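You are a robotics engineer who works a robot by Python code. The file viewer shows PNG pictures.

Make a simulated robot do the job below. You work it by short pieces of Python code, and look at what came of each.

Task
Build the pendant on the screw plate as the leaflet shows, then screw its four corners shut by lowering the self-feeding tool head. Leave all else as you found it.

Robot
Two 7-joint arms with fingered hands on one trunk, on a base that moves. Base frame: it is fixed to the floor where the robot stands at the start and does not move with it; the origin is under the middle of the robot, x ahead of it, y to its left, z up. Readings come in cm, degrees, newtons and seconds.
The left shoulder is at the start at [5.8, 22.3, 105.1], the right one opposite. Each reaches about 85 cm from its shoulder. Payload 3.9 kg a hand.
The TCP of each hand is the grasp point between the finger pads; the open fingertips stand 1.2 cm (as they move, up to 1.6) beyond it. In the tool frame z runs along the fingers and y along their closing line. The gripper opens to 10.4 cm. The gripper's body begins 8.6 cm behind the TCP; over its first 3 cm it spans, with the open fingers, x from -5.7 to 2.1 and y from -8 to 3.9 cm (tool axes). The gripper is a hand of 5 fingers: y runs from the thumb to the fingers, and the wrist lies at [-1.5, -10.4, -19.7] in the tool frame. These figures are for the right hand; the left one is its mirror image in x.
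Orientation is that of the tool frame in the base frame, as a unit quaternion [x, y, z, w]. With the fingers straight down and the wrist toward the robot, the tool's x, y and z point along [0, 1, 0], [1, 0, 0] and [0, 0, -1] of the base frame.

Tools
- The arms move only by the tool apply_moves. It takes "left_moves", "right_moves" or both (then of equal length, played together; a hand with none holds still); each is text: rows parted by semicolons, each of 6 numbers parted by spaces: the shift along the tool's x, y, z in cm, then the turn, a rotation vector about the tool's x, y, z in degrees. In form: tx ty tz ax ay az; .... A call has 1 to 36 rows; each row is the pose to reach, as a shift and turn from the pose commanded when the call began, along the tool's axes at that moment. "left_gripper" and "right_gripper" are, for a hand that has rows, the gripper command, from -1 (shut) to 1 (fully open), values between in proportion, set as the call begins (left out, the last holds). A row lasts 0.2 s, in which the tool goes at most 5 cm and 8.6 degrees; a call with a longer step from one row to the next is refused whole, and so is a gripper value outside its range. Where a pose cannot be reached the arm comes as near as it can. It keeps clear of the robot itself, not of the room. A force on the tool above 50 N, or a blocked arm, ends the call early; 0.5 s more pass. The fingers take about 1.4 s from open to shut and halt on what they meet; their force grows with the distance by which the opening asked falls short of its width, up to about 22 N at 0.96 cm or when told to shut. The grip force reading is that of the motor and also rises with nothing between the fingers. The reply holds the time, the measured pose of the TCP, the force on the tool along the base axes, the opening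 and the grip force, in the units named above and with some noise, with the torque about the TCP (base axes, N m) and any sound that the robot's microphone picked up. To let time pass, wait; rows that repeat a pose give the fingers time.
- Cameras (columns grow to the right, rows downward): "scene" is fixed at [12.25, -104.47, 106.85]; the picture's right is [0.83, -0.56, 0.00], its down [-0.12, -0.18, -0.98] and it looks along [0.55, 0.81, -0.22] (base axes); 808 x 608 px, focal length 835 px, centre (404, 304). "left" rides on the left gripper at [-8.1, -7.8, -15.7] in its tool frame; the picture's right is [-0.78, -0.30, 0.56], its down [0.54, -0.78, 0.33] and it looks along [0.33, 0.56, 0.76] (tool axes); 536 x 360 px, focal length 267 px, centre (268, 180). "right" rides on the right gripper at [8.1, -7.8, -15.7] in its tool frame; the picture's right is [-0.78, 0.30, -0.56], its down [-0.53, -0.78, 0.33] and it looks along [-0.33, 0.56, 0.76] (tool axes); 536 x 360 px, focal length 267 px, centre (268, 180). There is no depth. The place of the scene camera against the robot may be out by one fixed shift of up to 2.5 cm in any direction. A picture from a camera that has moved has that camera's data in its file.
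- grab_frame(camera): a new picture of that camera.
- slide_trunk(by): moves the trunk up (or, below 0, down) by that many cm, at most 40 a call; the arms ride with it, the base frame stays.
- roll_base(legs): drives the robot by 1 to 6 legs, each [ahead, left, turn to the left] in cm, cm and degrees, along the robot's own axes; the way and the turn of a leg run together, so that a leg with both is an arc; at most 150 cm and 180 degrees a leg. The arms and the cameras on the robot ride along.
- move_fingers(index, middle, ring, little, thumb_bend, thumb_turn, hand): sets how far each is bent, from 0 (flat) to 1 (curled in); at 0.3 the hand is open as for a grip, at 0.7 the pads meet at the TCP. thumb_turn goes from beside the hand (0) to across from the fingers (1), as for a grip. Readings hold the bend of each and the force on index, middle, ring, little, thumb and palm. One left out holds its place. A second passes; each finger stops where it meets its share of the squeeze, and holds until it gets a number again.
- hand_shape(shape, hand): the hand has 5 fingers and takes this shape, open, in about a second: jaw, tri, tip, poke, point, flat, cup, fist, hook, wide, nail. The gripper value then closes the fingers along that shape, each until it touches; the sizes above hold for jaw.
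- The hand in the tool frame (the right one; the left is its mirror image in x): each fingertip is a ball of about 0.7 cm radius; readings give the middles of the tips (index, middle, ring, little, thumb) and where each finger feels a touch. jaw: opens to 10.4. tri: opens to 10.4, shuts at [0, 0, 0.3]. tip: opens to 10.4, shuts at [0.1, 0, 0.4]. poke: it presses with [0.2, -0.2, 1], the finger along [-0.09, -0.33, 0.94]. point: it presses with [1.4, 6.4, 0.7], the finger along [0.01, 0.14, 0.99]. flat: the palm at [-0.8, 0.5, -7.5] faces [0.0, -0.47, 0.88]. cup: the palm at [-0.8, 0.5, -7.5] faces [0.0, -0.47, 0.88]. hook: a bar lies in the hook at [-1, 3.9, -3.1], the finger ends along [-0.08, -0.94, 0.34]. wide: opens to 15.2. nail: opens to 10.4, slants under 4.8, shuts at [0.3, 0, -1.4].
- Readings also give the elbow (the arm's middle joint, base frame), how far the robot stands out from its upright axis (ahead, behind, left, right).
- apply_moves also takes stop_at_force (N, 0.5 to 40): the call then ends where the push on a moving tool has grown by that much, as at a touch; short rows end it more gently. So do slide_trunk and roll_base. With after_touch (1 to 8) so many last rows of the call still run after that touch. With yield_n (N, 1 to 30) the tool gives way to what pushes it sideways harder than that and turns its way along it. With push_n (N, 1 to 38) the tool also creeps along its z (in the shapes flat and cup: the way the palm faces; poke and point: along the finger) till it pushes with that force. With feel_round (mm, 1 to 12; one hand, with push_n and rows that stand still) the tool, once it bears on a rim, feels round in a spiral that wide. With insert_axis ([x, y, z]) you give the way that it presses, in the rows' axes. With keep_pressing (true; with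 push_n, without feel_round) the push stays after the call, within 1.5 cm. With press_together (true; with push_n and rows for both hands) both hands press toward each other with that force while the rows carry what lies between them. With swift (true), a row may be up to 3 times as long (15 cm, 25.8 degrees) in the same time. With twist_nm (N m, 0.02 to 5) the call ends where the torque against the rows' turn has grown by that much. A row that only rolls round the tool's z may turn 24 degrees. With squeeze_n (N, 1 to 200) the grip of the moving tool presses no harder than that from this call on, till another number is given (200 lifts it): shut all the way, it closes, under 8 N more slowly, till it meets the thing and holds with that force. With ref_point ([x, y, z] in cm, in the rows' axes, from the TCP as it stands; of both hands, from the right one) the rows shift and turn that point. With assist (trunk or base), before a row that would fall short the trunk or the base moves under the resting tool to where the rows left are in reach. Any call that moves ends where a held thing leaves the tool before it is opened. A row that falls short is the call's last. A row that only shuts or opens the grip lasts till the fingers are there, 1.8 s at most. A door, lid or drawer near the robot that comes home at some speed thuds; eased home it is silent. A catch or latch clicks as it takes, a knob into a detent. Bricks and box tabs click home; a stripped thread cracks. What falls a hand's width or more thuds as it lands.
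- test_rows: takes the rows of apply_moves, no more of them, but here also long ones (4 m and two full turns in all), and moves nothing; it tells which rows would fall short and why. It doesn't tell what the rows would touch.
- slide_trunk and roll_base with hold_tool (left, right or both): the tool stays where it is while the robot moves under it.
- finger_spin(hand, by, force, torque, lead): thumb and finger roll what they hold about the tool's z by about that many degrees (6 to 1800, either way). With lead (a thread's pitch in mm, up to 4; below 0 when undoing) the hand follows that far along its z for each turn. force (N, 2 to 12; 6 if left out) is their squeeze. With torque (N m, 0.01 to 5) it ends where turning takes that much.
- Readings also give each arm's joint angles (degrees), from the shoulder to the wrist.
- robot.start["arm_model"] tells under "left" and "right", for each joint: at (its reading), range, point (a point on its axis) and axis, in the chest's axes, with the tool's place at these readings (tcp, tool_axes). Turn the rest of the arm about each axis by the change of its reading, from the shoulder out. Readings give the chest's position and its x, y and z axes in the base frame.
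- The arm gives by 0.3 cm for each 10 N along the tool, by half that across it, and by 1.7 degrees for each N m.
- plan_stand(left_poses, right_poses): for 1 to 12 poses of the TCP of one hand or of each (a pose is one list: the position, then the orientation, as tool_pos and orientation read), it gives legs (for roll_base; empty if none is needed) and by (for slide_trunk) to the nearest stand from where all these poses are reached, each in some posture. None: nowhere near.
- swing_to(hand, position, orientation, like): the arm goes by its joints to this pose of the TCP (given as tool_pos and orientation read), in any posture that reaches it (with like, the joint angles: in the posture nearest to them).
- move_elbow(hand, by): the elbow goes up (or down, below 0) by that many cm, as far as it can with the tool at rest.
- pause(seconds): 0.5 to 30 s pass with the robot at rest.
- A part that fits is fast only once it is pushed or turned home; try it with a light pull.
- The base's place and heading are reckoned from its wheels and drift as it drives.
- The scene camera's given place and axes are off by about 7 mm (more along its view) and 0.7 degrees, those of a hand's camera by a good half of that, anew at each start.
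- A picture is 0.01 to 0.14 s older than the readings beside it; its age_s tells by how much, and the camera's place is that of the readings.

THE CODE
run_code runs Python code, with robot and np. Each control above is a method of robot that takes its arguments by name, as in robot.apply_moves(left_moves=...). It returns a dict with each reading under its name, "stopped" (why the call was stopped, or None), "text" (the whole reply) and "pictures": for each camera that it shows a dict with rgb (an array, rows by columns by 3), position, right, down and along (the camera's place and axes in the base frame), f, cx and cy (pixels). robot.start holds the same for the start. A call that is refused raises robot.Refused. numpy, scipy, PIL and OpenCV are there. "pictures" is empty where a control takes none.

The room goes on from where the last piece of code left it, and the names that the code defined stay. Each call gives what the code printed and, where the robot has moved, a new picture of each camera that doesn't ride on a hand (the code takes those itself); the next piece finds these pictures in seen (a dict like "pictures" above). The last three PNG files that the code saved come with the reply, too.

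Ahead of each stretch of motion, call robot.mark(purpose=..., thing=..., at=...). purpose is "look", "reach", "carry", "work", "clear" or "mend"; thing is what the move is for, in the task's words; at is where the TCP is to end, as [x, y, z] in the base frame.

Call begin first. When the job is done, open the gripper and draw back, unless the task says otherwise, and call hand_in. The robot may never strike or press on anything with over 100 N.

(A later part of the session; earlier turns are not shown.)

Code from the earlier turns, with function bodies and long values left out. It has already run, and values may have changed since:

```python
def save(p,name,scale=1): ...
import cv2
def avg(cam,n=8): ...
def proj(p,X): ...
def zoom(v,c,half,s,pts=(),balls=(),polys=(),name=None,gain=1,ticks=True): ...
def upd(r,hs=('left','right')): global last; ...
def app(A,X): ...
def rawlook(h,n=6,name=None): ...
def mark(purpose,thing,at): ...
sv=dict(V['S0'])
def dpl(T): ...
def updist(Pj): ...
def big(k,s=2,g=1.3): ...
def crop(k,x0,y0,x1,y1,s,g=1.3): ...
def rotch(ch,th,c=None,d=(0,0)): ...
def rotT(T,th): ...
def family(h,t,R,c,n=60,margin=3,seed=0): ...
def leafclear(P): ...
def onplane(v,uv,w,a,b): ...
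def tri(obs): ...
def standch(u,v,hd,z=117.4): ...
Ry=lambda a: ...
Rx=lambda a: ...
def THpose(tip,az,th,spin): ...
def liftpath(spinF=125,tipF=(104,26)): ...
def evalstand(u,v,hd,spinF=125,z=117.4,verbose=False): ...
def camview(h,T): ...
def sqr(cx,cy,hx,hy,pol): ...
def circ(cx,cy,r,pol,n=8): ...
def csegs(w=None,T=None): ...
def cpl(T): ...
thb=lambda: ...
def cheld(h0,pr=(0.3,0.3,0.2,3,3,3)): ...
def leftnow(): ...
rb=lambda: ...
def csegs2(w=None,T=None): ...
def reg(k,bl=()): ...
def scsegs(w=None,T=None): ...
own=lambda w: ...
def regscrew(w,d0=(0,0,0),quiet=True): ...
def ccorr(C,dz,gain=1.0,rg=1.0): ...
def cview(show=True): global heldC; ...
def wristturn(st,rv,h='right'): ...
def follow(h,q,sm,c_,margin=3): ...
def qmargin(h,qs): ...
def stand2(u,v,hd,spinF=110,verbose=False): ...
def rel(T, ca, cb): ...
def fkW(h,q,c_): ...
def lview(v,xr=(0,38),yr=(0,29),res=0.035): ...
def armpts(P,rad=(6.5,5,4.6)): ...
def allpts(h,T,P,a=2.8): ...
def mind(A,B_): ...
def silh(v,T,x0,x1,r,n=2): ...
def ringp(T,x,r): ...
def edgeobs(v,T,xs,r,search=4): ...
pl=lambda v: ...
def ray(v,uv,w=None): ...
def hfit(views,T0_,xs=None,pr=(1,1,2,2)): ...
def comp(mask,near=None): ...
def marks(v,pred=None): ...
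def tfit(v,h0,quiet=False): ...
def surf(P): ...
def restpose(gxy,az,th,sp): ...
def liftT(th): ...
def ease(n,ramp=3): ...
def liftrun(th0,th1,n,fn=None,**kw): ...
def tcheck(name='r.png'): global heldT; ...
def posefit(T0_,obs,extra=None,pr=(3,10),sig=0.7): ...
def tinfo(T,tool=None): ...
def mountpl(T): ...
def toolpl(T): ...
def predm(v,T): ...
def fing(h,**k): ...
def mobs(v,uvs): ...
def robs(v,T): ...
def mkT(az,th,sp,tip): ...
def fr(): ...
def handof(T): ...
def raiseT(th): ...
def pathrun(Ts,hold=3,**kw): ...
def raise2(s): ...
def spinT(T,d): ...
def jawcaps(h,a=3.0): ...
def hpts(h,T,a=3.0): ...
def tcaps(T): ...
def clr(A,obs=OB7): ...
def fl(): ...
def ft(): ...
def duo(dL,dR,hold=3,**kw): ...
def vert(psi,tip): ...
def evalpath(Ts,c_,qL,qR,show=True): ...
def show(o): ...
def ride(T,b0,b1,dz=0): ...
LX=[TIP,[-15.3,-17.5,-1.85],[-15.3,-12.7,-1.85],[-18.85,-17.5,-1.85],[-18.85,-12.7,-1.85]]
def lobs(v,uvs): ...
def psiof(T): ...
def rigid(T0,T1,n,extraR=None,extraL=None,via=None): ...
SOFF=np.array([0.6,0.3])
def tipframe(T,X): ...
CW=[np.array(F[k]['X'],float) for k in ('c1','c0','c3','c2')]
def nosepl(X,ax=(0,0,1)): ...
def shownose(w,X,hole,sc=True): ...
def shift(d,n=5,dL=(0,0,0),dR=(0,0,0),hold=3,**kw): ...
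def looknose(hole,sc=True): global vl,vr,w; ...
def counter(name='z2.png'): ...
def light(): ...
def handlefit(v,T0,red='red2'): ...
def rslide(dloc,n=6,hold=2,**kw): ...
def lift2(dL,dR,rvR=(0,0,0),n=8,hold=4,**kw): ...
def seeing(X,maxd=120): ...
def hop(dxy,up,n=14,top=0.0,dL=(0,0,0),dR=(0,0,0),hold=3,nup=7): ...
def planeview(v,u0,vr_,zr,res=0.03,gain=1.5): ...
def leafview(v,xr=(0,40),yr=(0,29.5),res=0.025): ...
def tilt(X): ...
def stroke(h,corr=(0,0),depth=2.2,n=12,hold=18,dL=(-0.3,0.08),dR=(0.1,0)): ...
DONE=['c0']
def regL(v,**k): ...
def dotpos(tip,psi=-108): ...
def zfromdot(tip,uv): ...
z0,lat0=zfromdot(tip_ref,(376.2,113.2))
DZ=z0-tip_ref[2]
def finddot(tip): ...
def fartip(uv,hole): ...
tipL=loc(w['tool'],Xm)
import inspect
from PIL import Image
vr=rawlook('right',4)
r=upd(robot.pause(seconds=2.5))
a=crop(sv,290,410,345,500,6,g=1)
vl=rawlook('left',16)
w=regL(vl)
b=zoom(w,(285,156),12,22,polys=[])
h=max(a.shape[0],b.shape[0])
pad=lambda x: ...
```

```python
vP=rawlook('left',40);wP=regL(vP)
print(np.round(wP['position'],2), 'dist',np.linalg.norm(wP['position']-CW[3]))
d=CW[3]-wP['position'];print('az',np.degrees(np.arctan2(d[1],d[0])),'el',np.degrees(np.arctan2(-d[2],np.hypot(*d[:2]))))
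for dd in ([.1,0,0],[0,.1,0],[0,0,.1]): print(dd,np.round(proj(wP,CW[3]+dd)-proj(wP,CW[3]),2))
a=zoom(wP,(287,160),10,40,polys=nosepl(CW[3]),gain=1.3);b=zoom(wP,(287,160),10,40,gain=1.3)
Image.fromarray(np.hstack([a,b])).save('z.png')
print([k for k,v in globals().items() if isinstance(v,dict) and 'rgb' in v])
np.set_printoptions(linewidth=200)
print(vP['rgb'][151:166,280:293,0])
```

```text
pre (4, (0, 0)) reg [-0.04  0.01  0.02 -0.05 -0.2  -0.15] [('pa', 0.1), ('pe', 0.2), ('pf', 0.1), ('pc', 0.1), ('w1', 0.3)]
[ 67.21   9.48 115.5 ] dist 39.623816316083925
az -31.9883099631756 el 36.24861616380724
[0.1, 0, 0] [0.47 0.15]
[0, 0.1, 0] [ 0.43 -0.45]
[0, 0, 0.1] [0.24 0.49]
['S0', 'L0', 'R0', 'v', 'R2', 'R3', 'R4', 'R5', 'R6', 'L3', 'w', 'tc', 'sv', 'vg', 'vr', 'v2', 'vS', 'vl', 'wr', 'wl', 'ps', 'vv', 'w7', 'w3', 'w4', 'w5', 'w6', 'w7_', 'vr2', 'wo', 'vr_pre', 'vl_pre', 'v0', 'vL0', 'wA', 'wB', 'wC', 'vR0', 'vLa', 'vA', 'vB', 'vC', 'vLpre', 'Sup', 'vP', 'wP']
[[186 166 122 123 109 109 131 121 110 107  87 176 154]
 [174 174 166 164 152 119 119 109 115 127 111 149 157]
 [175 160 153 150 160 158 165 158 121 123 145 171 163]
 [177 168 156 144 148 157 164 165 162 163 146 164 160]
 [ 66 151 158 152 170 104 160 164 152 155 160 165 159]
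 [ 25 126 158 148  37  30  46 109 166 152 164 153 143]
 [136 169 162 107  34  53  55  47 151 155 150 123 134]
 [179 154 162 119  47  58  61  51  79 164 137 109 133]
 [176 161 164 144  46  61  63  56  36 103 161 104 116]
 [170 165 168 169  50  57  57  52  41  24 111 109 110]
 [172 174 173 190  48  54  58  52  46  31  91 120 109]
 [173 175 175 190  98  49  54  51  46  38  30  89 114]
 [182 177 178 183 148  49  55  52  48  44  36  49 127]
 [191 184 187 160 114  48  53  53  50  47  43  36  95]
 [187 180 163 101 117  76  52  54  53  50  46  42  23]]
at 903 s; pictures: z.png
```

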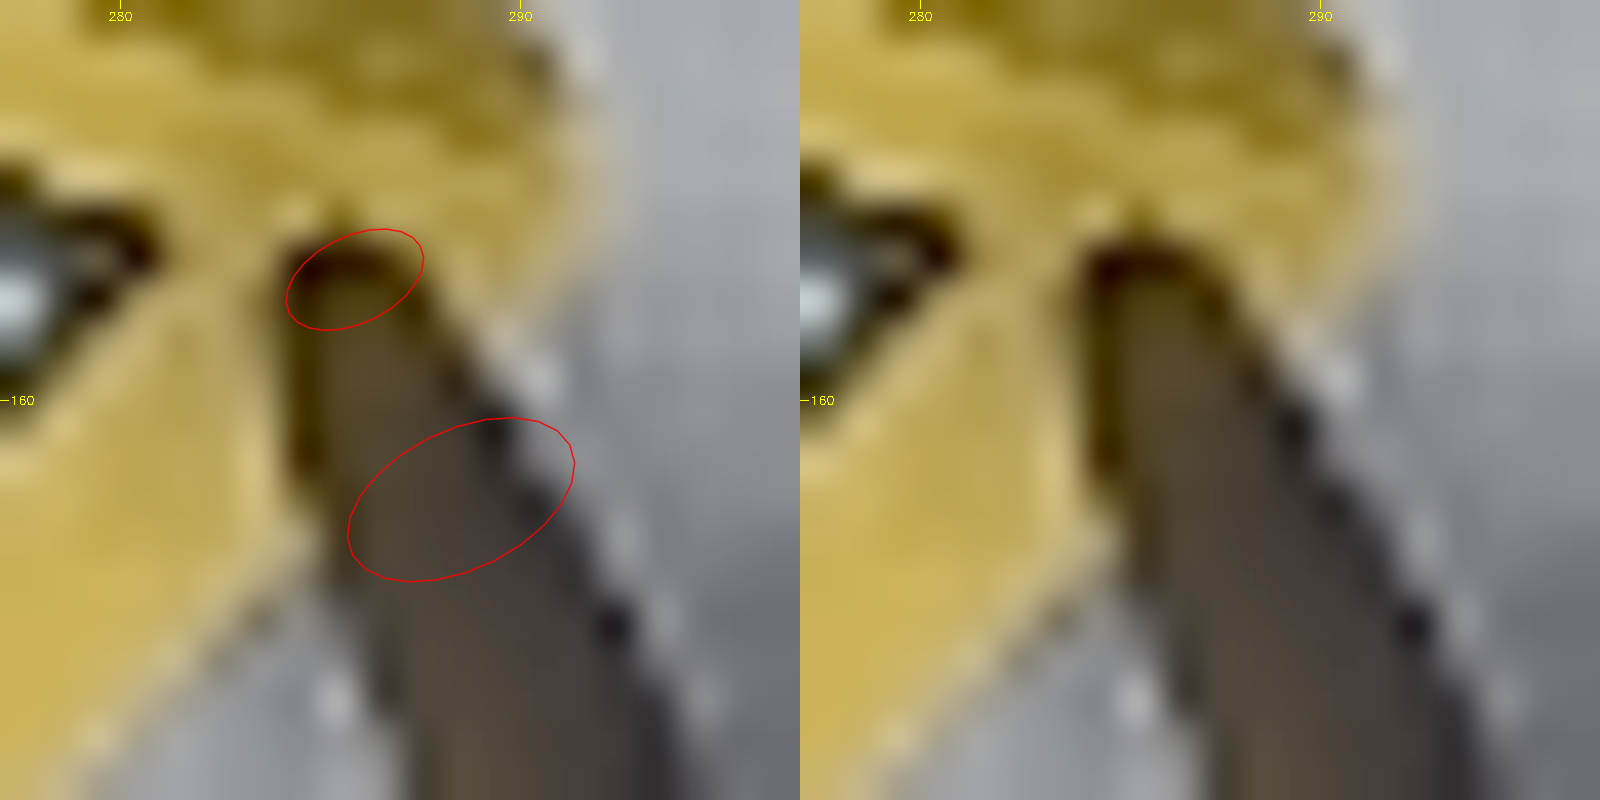

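```python
from scipy.ndimage import gaussian_filter
from scipy.optimize import least_squares
Y=vP['rgb'].astype(float)@[0.299,0.587,0.114]
print(np.round(Y[152:182,280:302]).astype(int))
try: print(tilt(CW[3]))
except Exception as e: print(e)
for h in (0,0.5,1.1,2,3,4,5): print(h,np.round(proj(wP,CW[3]+[0,0,h]),2))
```

```text
[[144 145 138 136 125  93  94  84  91 104  93 140 157 151 154 154 157 155 155 158 155 152]
 [145 131 124 121 132 130 137 131  95  98 123 158 160 151 152 149 153 152 148 154 151 153]
 [151 141 128 116 120 129 136 137 135 137 122 149 156 152 153 151 154 152 151 156 156 156]
 [ 47 127 132 127 146  81 136 139 125 129 137 151 155 143 144 141 147 148 147 151 150 150]
 [ 13 103 133 126  22  17  30  88 142 129 145 143 141 139 140 140 148 143 142 144 148 148]
 [117 145 138  87  21  39  41  32 132 138 139 119 134 130 134 133 141 138 133 138 140 140]
 [155 129 138 100  33  46  49  39  66 154 133 109 135 129 136 133 136 136 131 135 136 140]
 [149 135 139 124  31  49  51  46  28  99 161 106 119 117 125 123 122 123 118 124 128 129]
 [142 138 142 147  35  46  47  44  35  22 111 111 112 118 124 120 120 118 120 122 123 126]
 [143 146 146 166  33  43  49  44  40  28  90 121 112 113 116 118 117 120 120 118 120 124]
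 [144 146 147 165  81  38  46  44  40  34  29  89 115 104 113 113 115 117 114 114 116 124]
 [152 148 151 161 134  39  48  45  42  39  33  48 128 102 106 103  99  99  98  97 101 104]
 [160 156 163 144 105  42  47  47  44  42  39  34  95 108  99  94  91  95  95  99  97 103]
 [158 156 147  94 114  73  47  48  47  45  42  38  22 119  93  87  87  89  90  85  89  94]
 [163 163 113 123 117 104  43  50  49  46  43  43  35  89 100  92  90  90  85  87  91  94]
 [157 138 130 122 112 154  47  50  51  48  46  43  35  44 114  93  88  90  88  90  91  90]
 [141 146 134 126 117 129  99  47  54  50  44  42  39  32  84  83  85  93  93  97  91  99]
 [140 144 133 127 123 141 122  45  55  51  46  43  37  30  63  88  84  93  93  90  87  91]
 [128 135 129 130 125 131 145  62  50  55  47  41  38  34  31  83  83  87  84  86  90  93]
 [130 138 139 136 131 133 126 112  49  52  48  44  39  36  30  65  87 101  91  99  98 101]
 [130 132 133 128 118 124 115 136  52  50  48  44  39  38  32  34 110 109 101 105 104 105]
 [137 136 132 124 120 120 113 124 101  47  46  44  39  38  35  33  80 107 104 110 109 111]
 [125 123 121 123 119 122 115 123 134  48  41  45  40  37  36  33  34 124 106 111 110 108]
 [119 116 126 123 122 120 114 122 130  94  37  45  42  38  36  36  30 102 116 108 107 106]
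 [113 124 126 122 122 125 116 121 136 114  39  41  43  41  38  38  32  36 123  99 100  99]
 [113 117 119 119 125 127 117 122 130 145  48  37  46  42  37  38  36  30  91 111 108 109]
 [120 124 125 124 126 129 122 120 125 133 112  34  43  46  42  39  38  30  63 119 109 111]
 [ 89 135 128 124 129 134 126 118 123 126 147  32  40  48  42  39  39  36  34 100 109 103]
 [ 76  88 122 135 135 134 128 125 131 135 134  93  35  48  44  44  40  39  37  76 114  96]
 [ 76  73  64  96 137 134 137 146  89  42 116 147  37  40  48  44  40  39  37  35 113  88]]
(array([-0.21, -0.98]), array([-0.16, -0.75, 43.87]))
0 [285.87 157.  ]
0.5 [287.07 159.48]
1.1 [288.53 162.51]
2 [290.77 167.15]
3 [293.32 172.44]
4 [295.95 177.9 ]
5 [298.66 183.51]
at 903 s; pictures: none, as the robot has not moved
```

```python
print(lat0,DZ,SOFF,LX)
X=app(wP['tool'],tipL)
sv['rgb']=avg('scene',10)['rgb']
dt=finddot(X);print(dt,zfromdot(X,dt))
s2=dict(sv);s2['cx']=sv['cx']+SOFF[0];s2['cy']=sv['cy']+SOFF[1]
# vertical lines for reference
vl_=[np.array([[p[0],p[1],z] for z in (92,135)]) for p in (CW[3],)]
a=zoom(s2,(520,90),90,5,polys=vl_,gain=1.2)
b=zoom(wP,(320,240),90,5,polys=[np.array([[CW[3][0],CW[3][1],z] for z in (92,112)])],gain=1.4)
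Image.fromarray(np.hstack([a,b])).save('z.png')
```

```text
0.11587209272618125 14.9527102594283 [0.6 0.3] [array([-0.65,  0.  ,  0.  ]), [-15.3, -17.5, -1.85], [-15.3, -12.7, -1.85], [-18.85, -17.5, -1.85], [-18.85, -12.7, -1.85]]
[472.92 130.98] (np.float64(105.53808956387729), np.float64(-0.009933491054380239))
at 903 s; pictures: z.png
```

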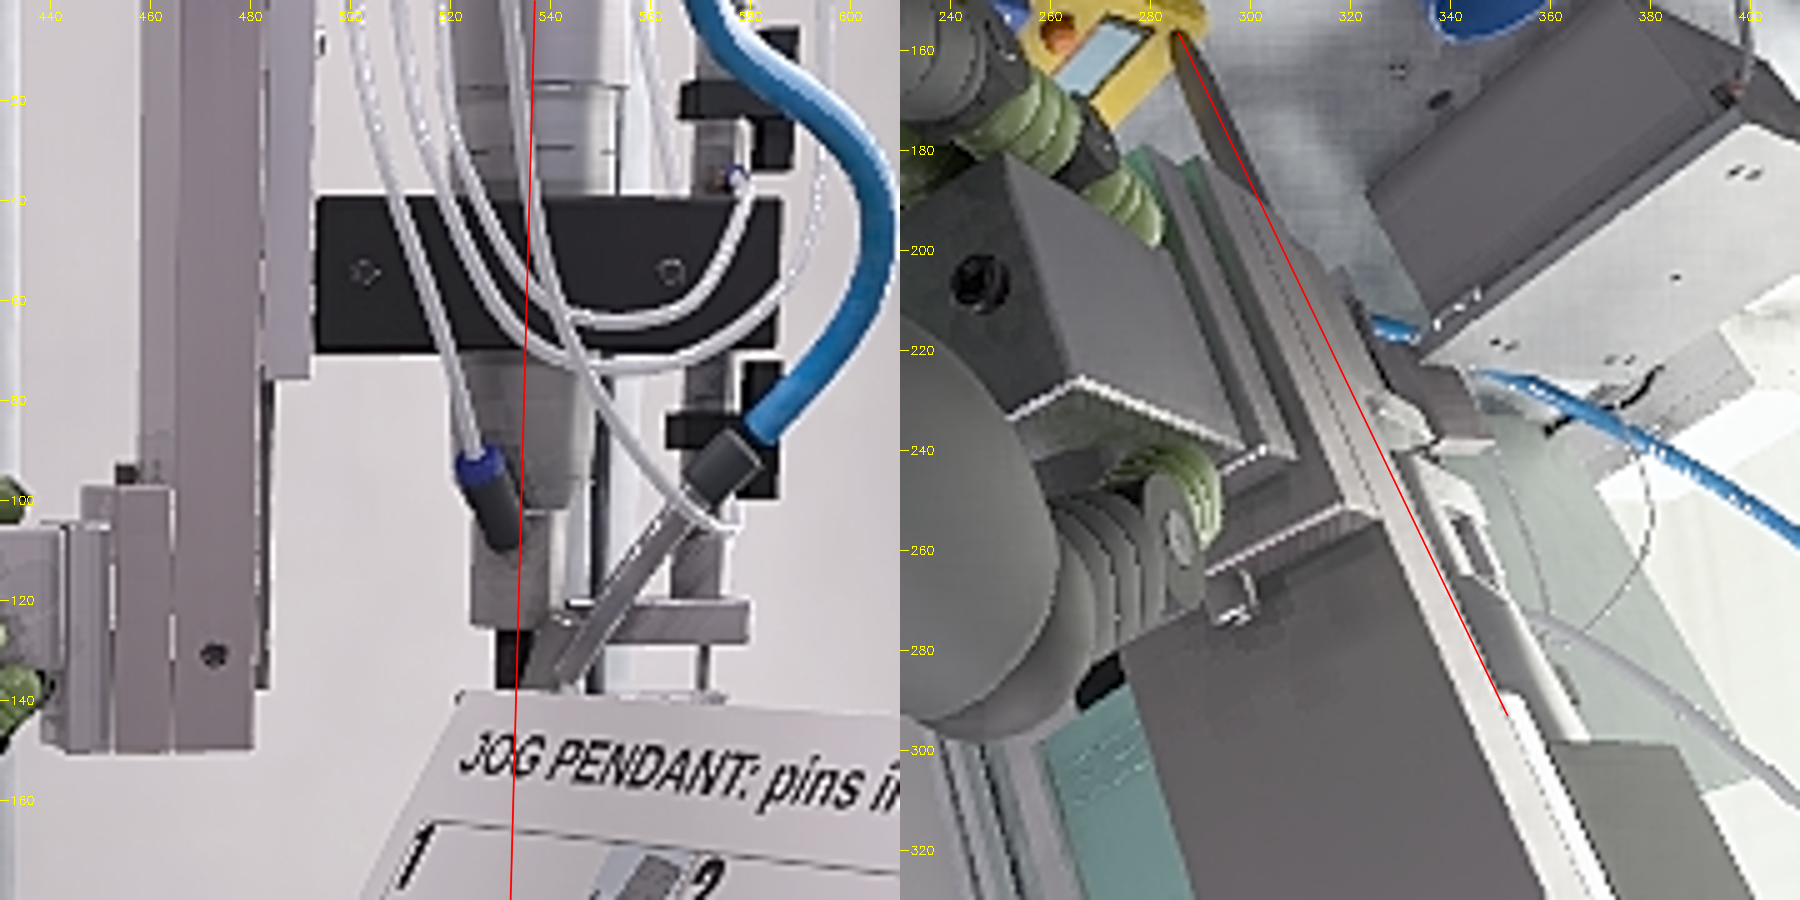

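```python
VP=proj(wP,wP['position']+np.array([0,0,-100.]));print('VP',VP)
g=vP['rgb'].astype(float).mean(2)
def edgefit(g,p0,p1,half=3,sign=1):
    ys=np.arange(int(p0[1]),int(p1[1]));xs=[]
    for y in ys:
        xc=p0[0]+(p1[0]-p0[0])*(y+.5-p0[1])/(p1[1]-p0[1]);x0=int(round(xc))-half;d=sign*np.diff(g[y,x0-1:x0+2*half+1]);i=d.argmax();lo,hi=max(i-1,0),min(i+2,len(d));wt=np.clip(d[lo:hi],0,None)
        xs.append(x0+(wt*np.arange(lo,hi)).sum()/wt.sum())
    xs=np.array(xs);k=np.polyfit(ys+.5,xs,1)
    for _ in range(3):
        e=xs-np.polyval(k,ys+.5);m=abs(e)<max(0.4,2*np.median(abs(e)));k=np.polyfit(ys[m]+.5,xs[m],1)
    return k,e[m].std()
def planelean(v,k,y0,y1):
    a=ray(v,np.array([np.polyval(k,y0),y0]))[1];b=ray(v,np.array([np.polyval(k,y1),y1]))[1];n=np.cross(a,b);n/=np.linalg.norm(n);return np.round(n,4),np.round(np.degrees(np.arcsin(n[2])),2)
for p0,p1,sg in (((328,258),(371,356),1),((274,282),(296,356),-1),((284.2,162),(291.9,181),-1),((291,162),(300,181),1)):
    k,e=edgefit(g,p0,p1,sign=sg);print(k,round(e,2),planelean(wP,k,p0[1],p1[1]))
gs=sv['rgb'].astype(float).mean(2)
for p0,p1,sg in (((457.8,2),(457.5,85),-1),((481,80),(480.5,148),1),((492.5,2),(492,36),1)):
    k,e=edgefit(gs,p0,p1,sign=sg);print(k,round(e,2),planelean(sv,k,p0[1],p1[1]))
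# frame uprights as a reference for the scene camera
for p0,p1,sg in (((167,110),(179,270),-1),((742,10),(712,480),1),((408,170),(408,235),-1)):
    k,e=edgefit(gs,p0,p1,half=4,sign=sg);print('ref',k,round(e,2),planelean(sv,k,p0[1],p1[1]))
```

```text
VP [ 115.22 -196.88]
[  0.44 215.47] 0.14 (array([-0.55, -0.83, -0.03]), np.float64(-1.52))
[  0.3  189.23] 0.15 (array([-0.72, -0.7 , -0.03]), np.float64(-1.63))
[  0.41 217.75] 0.16 (array([-0.57, -0.82, -0.04]), np.float64(-2.4))
[  0.46 217.37] 0.12 (array([-0.53, -0.85, -0.02]), np.float64(-1.33))
[ -0.   458.19] 0.06 (array([-0.87,  0.48, -0.  ]), np.float64(-0.17))
[ -0.   484.47] 0.11 (array([-0.86,  0.51, -0.01]), np.float64(-0.55))
[ -0.03 493.34] 0.18 (array([-0.86,  0.52,  0.01]), np.float64(0.83))
ref [  0.07 162.1 ] 0.2 (array([-0.98,  0.18,  0.  ]), np.float64(0.14))
ref [ -0.06 745.37] 0.72 (array([-0.69,  0.73, -0.02]), np.float64(-0.98))
ref [  0.   409.98] 0.01 (array([-0.9 ,  0.44,  0.01]), np.float64(0.29))
at 903 s; pictures: none, as the robot has not moved
```

```python
mark('mend','tool head: re-centre on the fourth corner',(81.4,-2.8,109.9))
r=shift([0,0,2.65],n=8,dL=np.array([0.3,-0.08,0]),dR=np.array([-0.1,0,0]),hold=3);ft()
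vH=rawlook('left',40);wH=regL(vH)
X=app(wH['tool'],tipL);print('pred tip-hole',np.round(X-CW[3],2),proj(wH,X),proj(wH,CW[3]))
hp=[CW[3]+0.2*np.c_[np.cos(np.linspace(0,6.283,20)),np.sin(np.linspace(0,6.283,20)),np.zeros(20)]]
c=proj(wH,X)+[1,2]
a=zoom(wH,c,10,40,polys=nosepl(X)+hp,gain=1.3);b=zoom(wH,c,10,40,gain=1.3)
Image.fromarray(np.hstack([a,b])).save('z.png')
Y=vH['rgb'].astype(float)@[0.299,0.587,0.114];x0,y0=int(c[0])-7,int(c[1])-9;print(x0,y0);print(np.round(Y[y0:y0+16,x0:x0+14]).astype(int))
```

```text
L [ 81.37  -2.63 109.7 ] F [ -7.5   2.6 -23.7] T [ 0.3   0.33 -0.15] ff [18.5, 23.3, 3.4, 0.0, 13.6, 0.1] q [  66   20  -71   94   27  -66 -128] elb [ 46.  27. 115.]
R [ 96.48  -2.88 137.59] F [  7.6  -1.7 -10.9] T [ 0.77 -0.73  0.44] ff [2.9, 5.8, 7.2, 13.1, 5.0, 12.2] q [ 79   6 -31  48  53 -29  73] elb [ 54. -30. 123.]
  sum F [  0.1   0.8 -34.6] t 905.5 L tips y [2.95, 3.11, 3.18, 1.82, -1.38] L touch [[-0.63, 2.62, 0.45], [1.31, 2.8, 0.8], [2.82, 2.67, 0.0], None, [-0.01, -0.9, 0.1]]
pre (4, (0, 0)) reg [-0.02  0.03  0.08 -0.06 -0.11 -0.1 ] [('pa', 0.1), ('pe', 0.1), ('pf', 0.1), ('pc', 0.1), ('w1', 0.2)]
pred tip-hole [0.03 0.05 0.4 ] [282.9 150.4] [281.67 148.71]
276 143
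[[152 152 148 101  88  95 106 101  89  81 130 171 162 166]
 [140 139 155 153 147 139  96  85  89 100  94 176 164 167]
 [144 142 147 141 136 140 145 138 134  97  89 161 162 164]
 [170 156 148 138 132 131 139 132 133 135 120 145 162 162]
 [ 14  79 151 142 143 144 133 140 126 123 121 139 162 160]
 [ 60 166 146 142 136  24  21 140 133 123 119 163 160 157]
 [173 155 141 145 114  62  30  67 144 126 154 150 155 154]
 [152 137 139 141 169  36  51  42  92 170 164 147 151 153]
 [154 147 148 151 146  37  53  51  38 107 176 155 148 149]
 [149 145 144 148 172  40  51  54  45  28 146 166 145 150]
 [152 149 148 148 167  42  50  51  47  37  29 187 148 143]
 [152 151 150 152 169  84  48  52  49  42  22 108 160 136]
 [152 152 150 154 157  90  45  51  49  43  33  26 146 133]
 [160 161 157 148 127 113  45  52  50  45  38  26  97 147]
 [160 161 149 119 124 146  50  51  51  46  41  35  24  98]
 [162 157 121 127 127 132  95  50  53  49  45  41  31  89]]
at 906 s; pictures: scene, z.png
```

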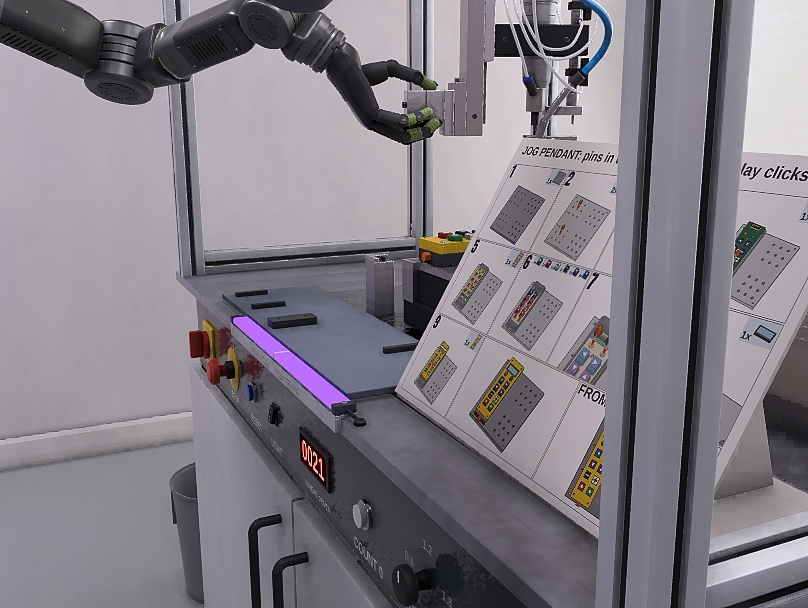

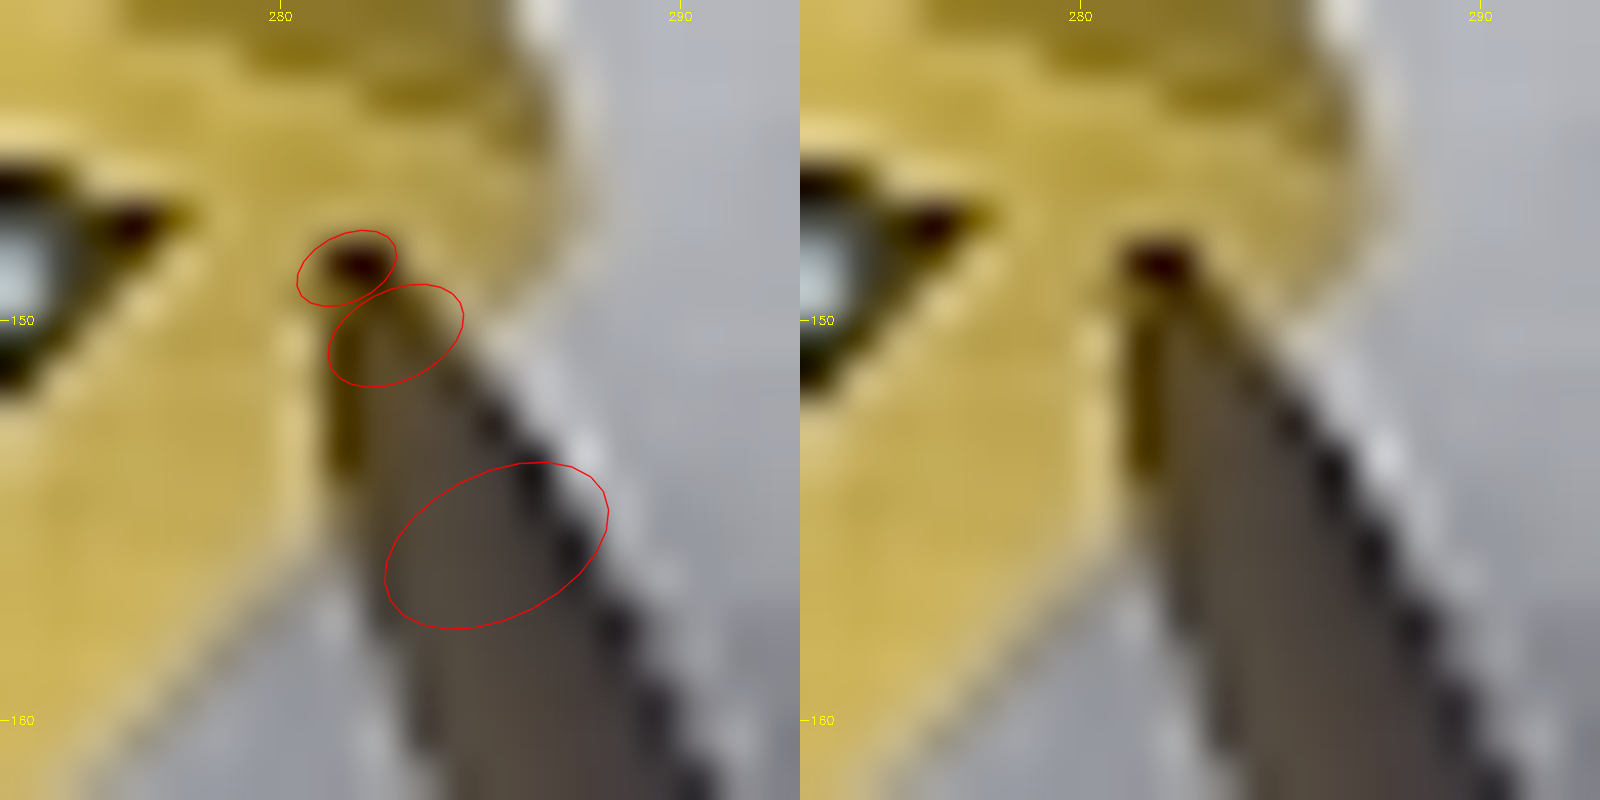

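```python
AX=np.array([-0.018,-0.021,1.]);AX/=np.linalg.norm(AX)
def render(v,box,tip,hole,r0,h1,r1,rh,k,sg,bg,fg,hk,S=8,soft=0.012):
    x0,y0,x1,y1=box;m=3
    xs=(np.arange((x1-x0+2*m)*S)+.5)/S+x0-m;ys=(np.arange((y1-y0+2*m)*S)+.5)/S+y0-m
    U,V_=np.meshgrid(xs,ys);D=((U-v['cx'])/v['f'])[...,None]*v['right']+((V_-v['cy'])/v['f'])[...,None]*v['down']+v['along'];o=v['position']
    sd=np.full(U.shape,9.)
    for h in np.r_[np.linspace(0,h1,14),np.linspace(h1,3.2,18)[1:]]:
        c=tip+AX*h;t=((c-o)@AX)/(D@AX);P_=o+t[...,None]*D;rr=r0+(r1-r0)*min(h/h1,1);sd=np.minimum(sd,np.linalg.norm(P_-c,axis=-1)-rr)
    cn=1/(1+np.exp(np.clip(sd/soft,-30,30)))
    t=(hole[2]-o[2])/D[...,2];P_=o+t[...,None]*D;ch=1/(1+np.exp(np.clip((np.linalg.norm(P_-hole,axis=-1)-rh)/soft,-30,30)))
    im=cn*fg+(1-cn)*(ch*hk+(1-ch)*bg);im=im.reshape(len(ys)//S,S,len(xs)//S,S).mean((1,3))
    im=im+k*(im-gaussian_filter(im,sg));return im[m:-m,m:-m]
YP=vP['rgb'].astype(float)@[0.299,0.587,0.114];YH=vH['rgb'].astype(float)@[0.299,0.587,0.114]
bP=(282,154,293,164);bH=(279,146,290,157)
XH=app(wH['tool'],tipL)
def model(p):
    hole=CW[3]+[p[0],p[1],0];tP=CW[3]+[p[2],p[3],0];tH=XH+[p[4],p[5],0]
    return render(wP,bP,tP,hole,p[6],p[7],p[8],p[9],p[10],0.9,p[11],46,35),render(wH,bH,tH,hole,p[6],p[7],p[8],p[9],p[10],0.9,p[12],46,35)
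cutP=YP[bP[1]:bP[3],bP[0]:bP[2]];cutH=YH[bH[1]:bH[3],bH[0]:bH[2]]
def res(p):
    a,b=model(p);return np.r_[(a-cutP).ravel()/12,(b-cutH).ravel()/12,(p[7]-1.1)/0.3]
s=least_squares(res,[0.04,0.02,-0.08,-0.02,0,0,0.25,1.1,0.44,0.15,0.8,134,145],diff_step=None,x_scale=[.1]*10+[1,20,20],loss='soft_l1',jac='2-point')
p=s.x;cov=np.linalg.inv(s.jac.T@s.jac);print(np.round(p,3),'\n',np.round(np.sqrt(np.diag(cov)),3),np.sqrt((s.fun**2).mean()))
print('pressed tip - hole',p[2:4]-p[:2],' hover tip-hole',(XH-CW[3])[:2]+p[4:6]-p[:2],(XH-CW[3])[2])
a,b=model(p);im=np.vstack([np.hstack([cutP,a]),np.hstack([cutH,b])]);Image.fromarray(cv2.resize(np.clip(im*1.3,0,255).astype(np.uint8),None,fx=30,fy=30,interpolation=cv2.INTER_NEAREST)).save('z.png')
sv['rgb']=avg('scene',10)['rgb'];dt=finddot(XH);z,lat=zfromdot(XH,dt);print('tip z by dot',z-DZ-CW[3][2],'lat',lat-lat0)
```

```text
[  0.06  -0.01  -0.14  -0.01  -0.05  -0.05   0.27   1.01   0.46   0.21   0.7  131.94 144.14] 
 [0.01 0.01 0.03 0.02 0.03 0.02 0.01 0.06 0.01 0.01 0.11 2.25 2.12] 1.0334391608416378
pressed tip - hole [-0.19 -0.  ]  hover tip-hole [-0.08  0.  ] 0.39726136100870235
tip z by dot 0.353378587361334 lat 0.052562581675036094
at 906 s; pictures: z.png
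```

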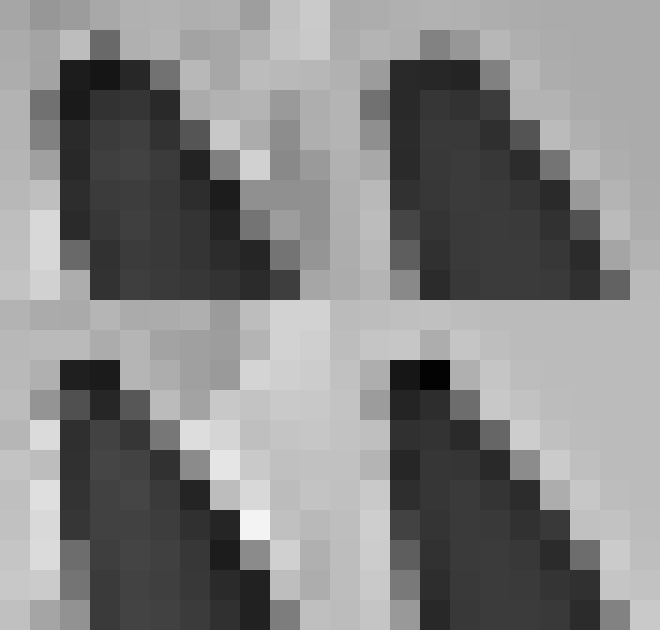

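```python
HOLE=CW[3]+[0.06,-0.01,0];PF=p.copy()
def pressedfit(hole=HOLE,n=30,z=0):
    global vQ,wQ
    vQ=rawlook('left',n);wQ=regL(vQ);Y=vQ['rgb'].astype(float)@[0.299,0.587,0.114];c=proj(wQ,hole);b=(int(c[0])-4,int(c[1])-3,int(c[0])+7,int(c[1])+7);cut=Y[b[1]:b[3],b[0]:b[2]]
    f=lambda q:render(wQ,b,hole+[q[0],q[1],z],hole,PF[6],PF[7],PF[8],0.19,PF[10],0.9,q[2],46,35)
    out=[]
    for q0 in ([0,0,138],[0.15,-0.1,138],[-0.15,0.1,138]):
        s=least_squares(lambda q:(f(q)-cut).ravel()/12,q0,x_scale=[.1,.1,20],loss='soft_l1');out.append((s.cost,s.x))
    out.sort(key=lambda a:a[0]);q=out[0][1];print('tip-hole',[(round(c_,1),np.round(x[:2],2)) for c_,x in out],'pred',np.round(app(wQ['tool'],tipL)-hole,2))
    Image.fromarray(cv2.resize(np.clip(np.hstack([cut,f(q)])*1.3,0,255).astype(np.uint8),None,fx=30,fy=30,interpolation=cv2.INTER_NEAREST)).save('z.png');return q[:2]
mark('work','tool head: fourth corner screw',(81.3,-2.7,107.6))
k=1.0/2.2
r=stroke(0.36,corr=(0.15,0.0),depth=1.0,n=8,hold=3,dL=(-0.3*k,0.08*k),dR=(0.1*k,0));ft();q=pressedfit()
```

```text
L [ 81.48  -2.68 108.85] F [ -3.8   1.3 -20.5] T [ 0.22  0.3  -0.09] ff [17.7, 21.0, 2.9, 0.1, 14.1, 0.1] q [  65   20  -71   94   26  -65 -127] elb [ 46.  27. 115.]
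R [ 96.45  -2.81 136.77] F [ 5.  -1.1 -5.8] T [ 0.49 -0.54  0.32] ff [2.9, 5.8, 7.7, 12.2, 5.6, 12.2] q [ 78   6 -31  48  54 -28  72] elb [ 54. -29. 122.]
  sum F [  1.2   0.2 -26.3] t 907.8 L tips y [2.95, 3.11, 3.18, 1.82, -1.48] L touch [[-0.6, 2.59, 0.51], [1.33, 2.77, 0.77], [2.84, 2.63, -0.01], None, [0.13, -1.03, 0.0]]
pre (4, (0, 0)) reg [-0.07  0.05  0.07 -0.05 -0.22  0.03] [('pa', 0.1), ('pe', 0.2), ('pf', 0.0), ('pc', 0.2), ('w1', 0.4)]
tip-hole [(np.float64(38.1), array([0.05, 0.03])), (np.float64(38.1), array([0.05, 0.03])), (np.float64(38.1), array([0.05, 0.03]))] pred [ 0.18  0.05 -0.49]
at 908 s; pictures: scene, z.png
```

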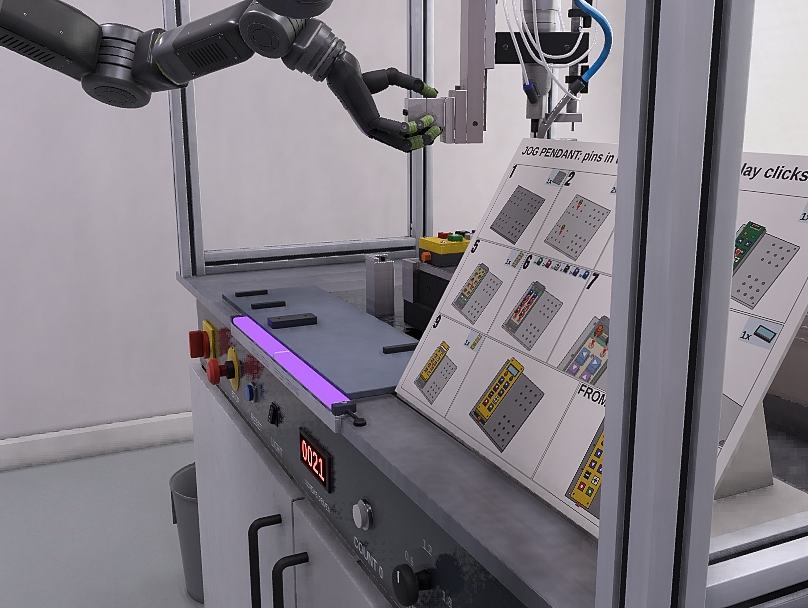

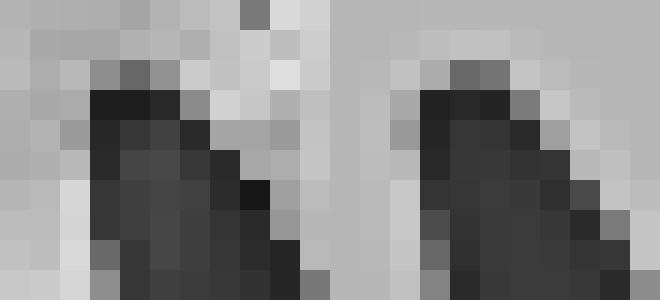

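```python
k=1.25/2.2
r=shift([0,0,-1.25],n=7,dL=np.array([-0.3*k,0.08*k,0]),dR=np.array([0.1*k,0,0]),hold=14);ft();q=pressedfit()
sv['rgb']=avg('scene',4)['rgb'];Image.fromarray(crop(sv,290,410,345,500,6,g=1)).save('z2.png')
```

```text
L [ 81.27  -2.75 107.7 ] F [ -3.7   1.9 -15.4] T [ 0.2   0.29 -0.06] ff [15.7, 19.1, 2.6, 0.0, 16.1, 0.1] q [  64   20  -72   93   24  -64 -127] elb [ 45.  27. 114.]
R [ 96.23  -2.7  135.83] F [ 3.6 -0.8 -2.3] T [ 0.33 -0.46  0.27] ff [2.7, 6.0, 7.9, 12.6, 6.5, 11.8] q [ 78   7 -34  49  55 -27  73] elb [ 54. -30. 122.]
  sum F [ -0.1   1.1 -17.7] t 912.1 L tips y [2.95, 3.03, 3.18, 1.82, -1.48] L touch [[-0.57, 2.62, 0.42], [1.31, 2.7, 0.84], [2.78, 2.58, -0.04], None, [0.03, -0.98, 0.12]]
pre (4, (0, 0)) reg [-0.08  0.09  0.   -0.08 -0.07 -0.27] [('pa', 0.1), ('pe', 0.1), ('pf', 0.2), ('pc', 0.1), ('w1', 0.2)]
tip-hole [(np.float64(46.5), array([0.04, 0.  ])), (np.float64(46.5), array([0.04, 0.  ])), (np.float64(46.5), array([0.04, 0.  ]))] pred [ 0.12 -0.04 -1.32]
at 912 s; pictures: scene, z.png, z2.png
```

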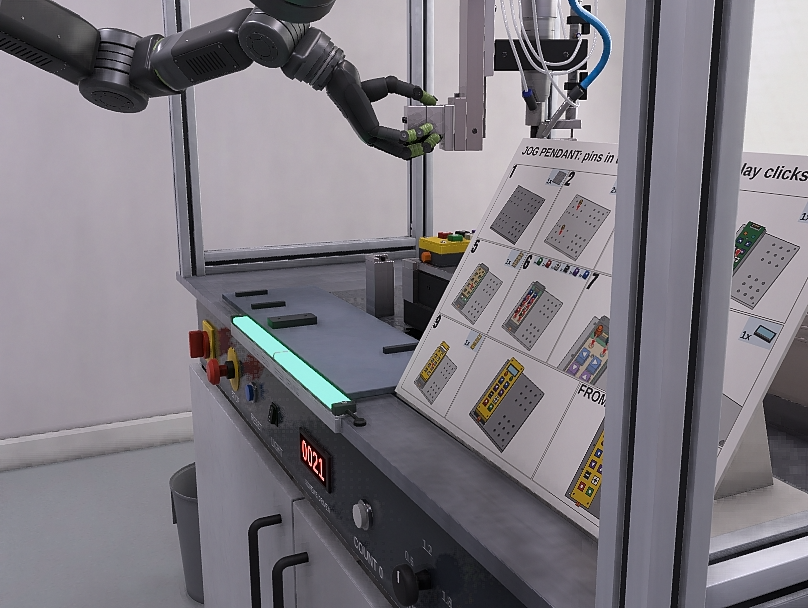

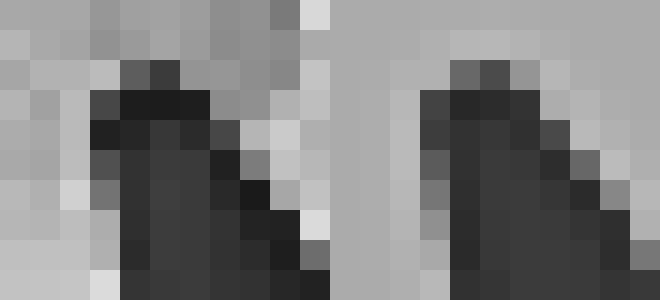

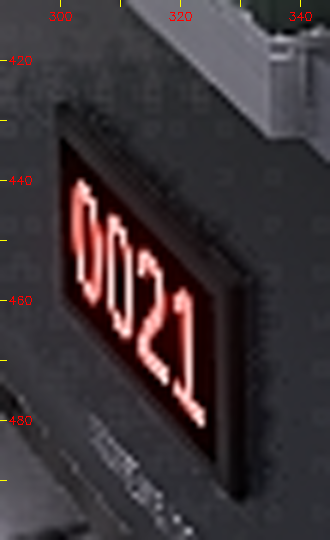

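```python
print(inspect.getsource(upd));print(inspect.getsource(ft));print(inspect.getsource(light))
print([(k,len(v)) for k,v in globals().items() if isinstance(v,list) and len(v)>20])
print([k for k in r.keys()])
vr=rawlook('right',6);print(marks(vr))
sv['rgb']=avg('scene',10)['rgb']
Image.fromarray(crop(sv,180,300,480,608,4,g=1.5)).save('z.png')
Image.fromarray(cv2.resize(vQ['rgb'].astype(np.uint8),None,fx=3,fy=3,interpolation=cv2.INTER_CUBIC)).save('l.png')
```

```text
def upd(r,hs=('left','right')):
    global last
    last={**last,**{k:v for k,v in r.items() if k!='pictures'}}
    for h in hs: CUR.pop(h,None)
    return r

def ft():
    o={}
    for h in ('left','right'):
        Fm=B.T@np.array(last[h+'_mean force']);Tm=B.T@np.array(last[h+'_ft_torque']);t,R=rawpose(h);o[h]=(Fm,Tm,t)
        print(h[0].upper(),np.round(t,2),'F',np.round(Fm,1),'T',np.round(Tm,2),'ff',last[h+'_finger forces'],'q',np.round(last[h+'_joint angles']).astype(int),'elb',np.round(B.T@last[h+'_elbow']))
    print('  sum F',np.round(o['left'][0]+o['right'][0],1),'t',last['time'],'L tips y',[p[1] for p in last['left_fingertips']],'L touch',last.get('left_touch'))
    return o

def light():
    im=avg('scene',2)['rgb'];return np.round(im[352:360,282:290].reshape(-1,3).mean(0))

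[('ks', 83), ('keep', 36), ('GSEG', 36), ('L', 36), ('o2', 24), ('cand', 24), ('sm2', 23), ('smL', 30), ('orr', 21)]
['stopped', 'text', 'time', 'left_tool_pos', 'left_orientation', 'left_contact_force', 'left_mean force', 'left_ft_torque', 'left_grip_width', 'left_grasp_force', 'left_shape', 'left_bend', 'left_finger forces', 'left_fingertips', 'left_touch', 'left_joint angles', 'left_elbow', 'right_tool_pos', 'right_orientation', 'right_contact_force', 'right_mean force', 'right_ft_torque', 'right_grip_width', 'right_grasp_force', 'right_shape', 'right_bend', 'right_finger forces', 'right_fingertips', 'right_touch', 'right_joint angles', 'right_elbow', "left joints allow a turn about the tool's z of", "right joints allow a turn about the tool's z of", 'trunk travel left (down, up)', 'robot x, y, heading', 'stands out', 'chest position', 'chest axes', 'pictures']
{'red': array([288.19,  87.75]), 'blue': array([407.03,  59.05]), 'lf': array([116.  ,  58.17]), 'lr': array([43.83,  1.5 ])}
at 912 s; pictures: z.png, l.png
```

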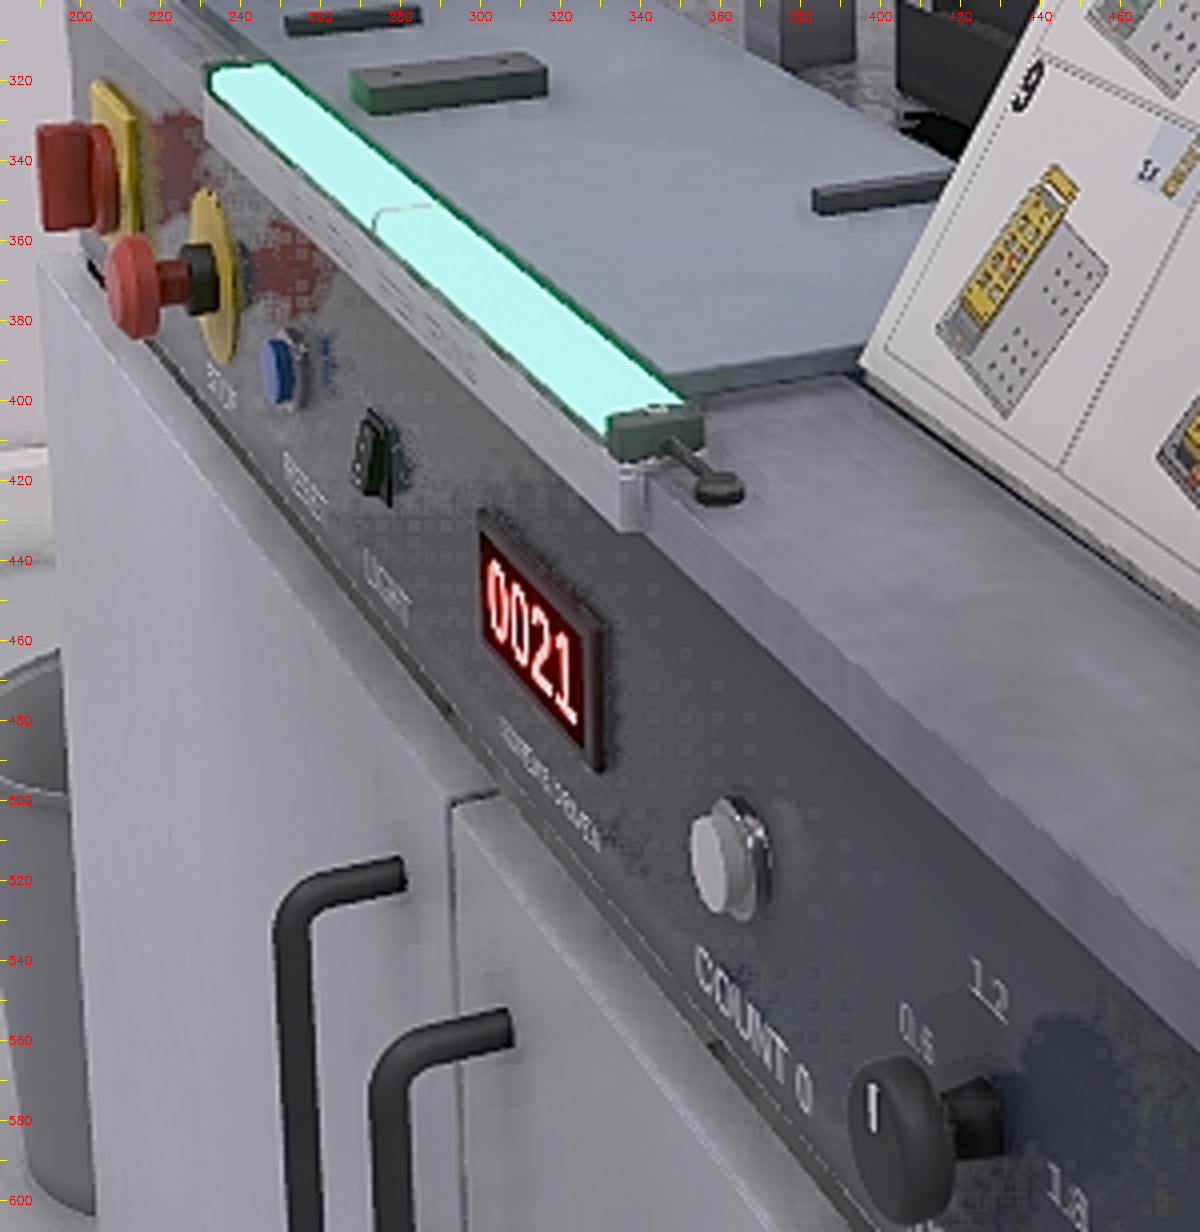

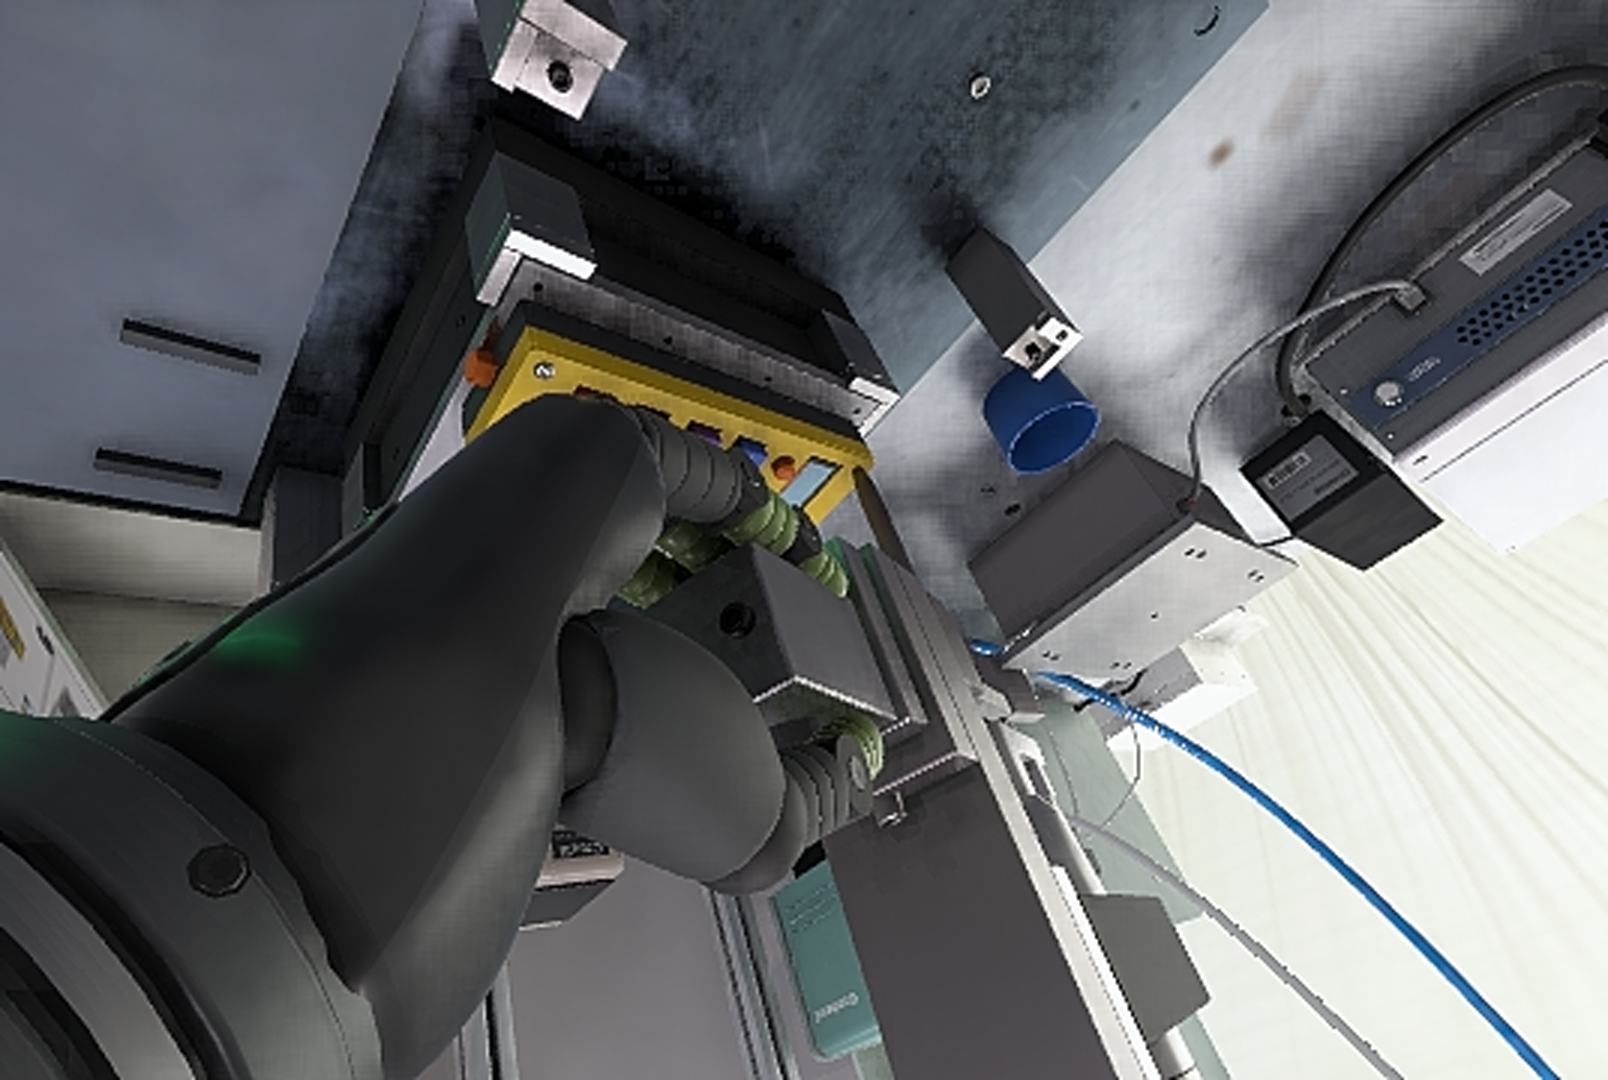

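```python
r=shift([0,0,-0.8],n=4,dL=np.array([-0.08,0.02,0]),dR=np.array([0.03,0,0]),hold=12);ft();q=pressedfit()
sv['rgb']=avg('scene',4)['rgb'];Image.fromarray(crop(sv,290,410,345,500,6,g=1)).save('z2.png')
```

```text
L [ 81.22  -2.68 107.41] F [-3.8  1.4 -9.5] T [ 0.11  0.19 -0.09] ff [14.5, 16.6, 1.5, 0.0, 18.2, 0.0] q [  64   20  -72   93   24  -62 -127] elb [ 45.  26. 114.]
R [ 95.95  -2.62 135.61] F [ 2.1 -0.2  7.1] T [-0.09 -0.26  0.14] ff [2.6, 6.2, 8.4, 12.2, 7.1, 12.5] q [ 78   7 -34  48  54 -27  72] elb [ 53. -29. 122.]
  sum F [-1.6  1.1 -2.4] t 915.4 L tips y [2.83, 2.89, 2.96, 1.82, -1.59] L touch [[-0.67, 2.37, 0.52], [1.3, 2.58, 0.84], [2.77, 2.53, -0.07], None, [-0.04, -1.23, 0.08]]
pre (4, (0, 0)) reg [-0.    0.14  0.09 -0.1  -0.23 -0.09] [('pa', 0.1), ('pe', 0.2), ('pf', 0.1), ('pc', 0.1), ('w1', 0.2)]
tip-hole [(np.float64(28.1), array([0.04, 0.02])), (np.float64(28.1), array([0.04, 0.02])), (np.float64(28.1), array([0.04, 0.02]))] pred [ 0.28 -0.05 -1.48]
at 915 s; pictures: scene, z.png, z2.png
```

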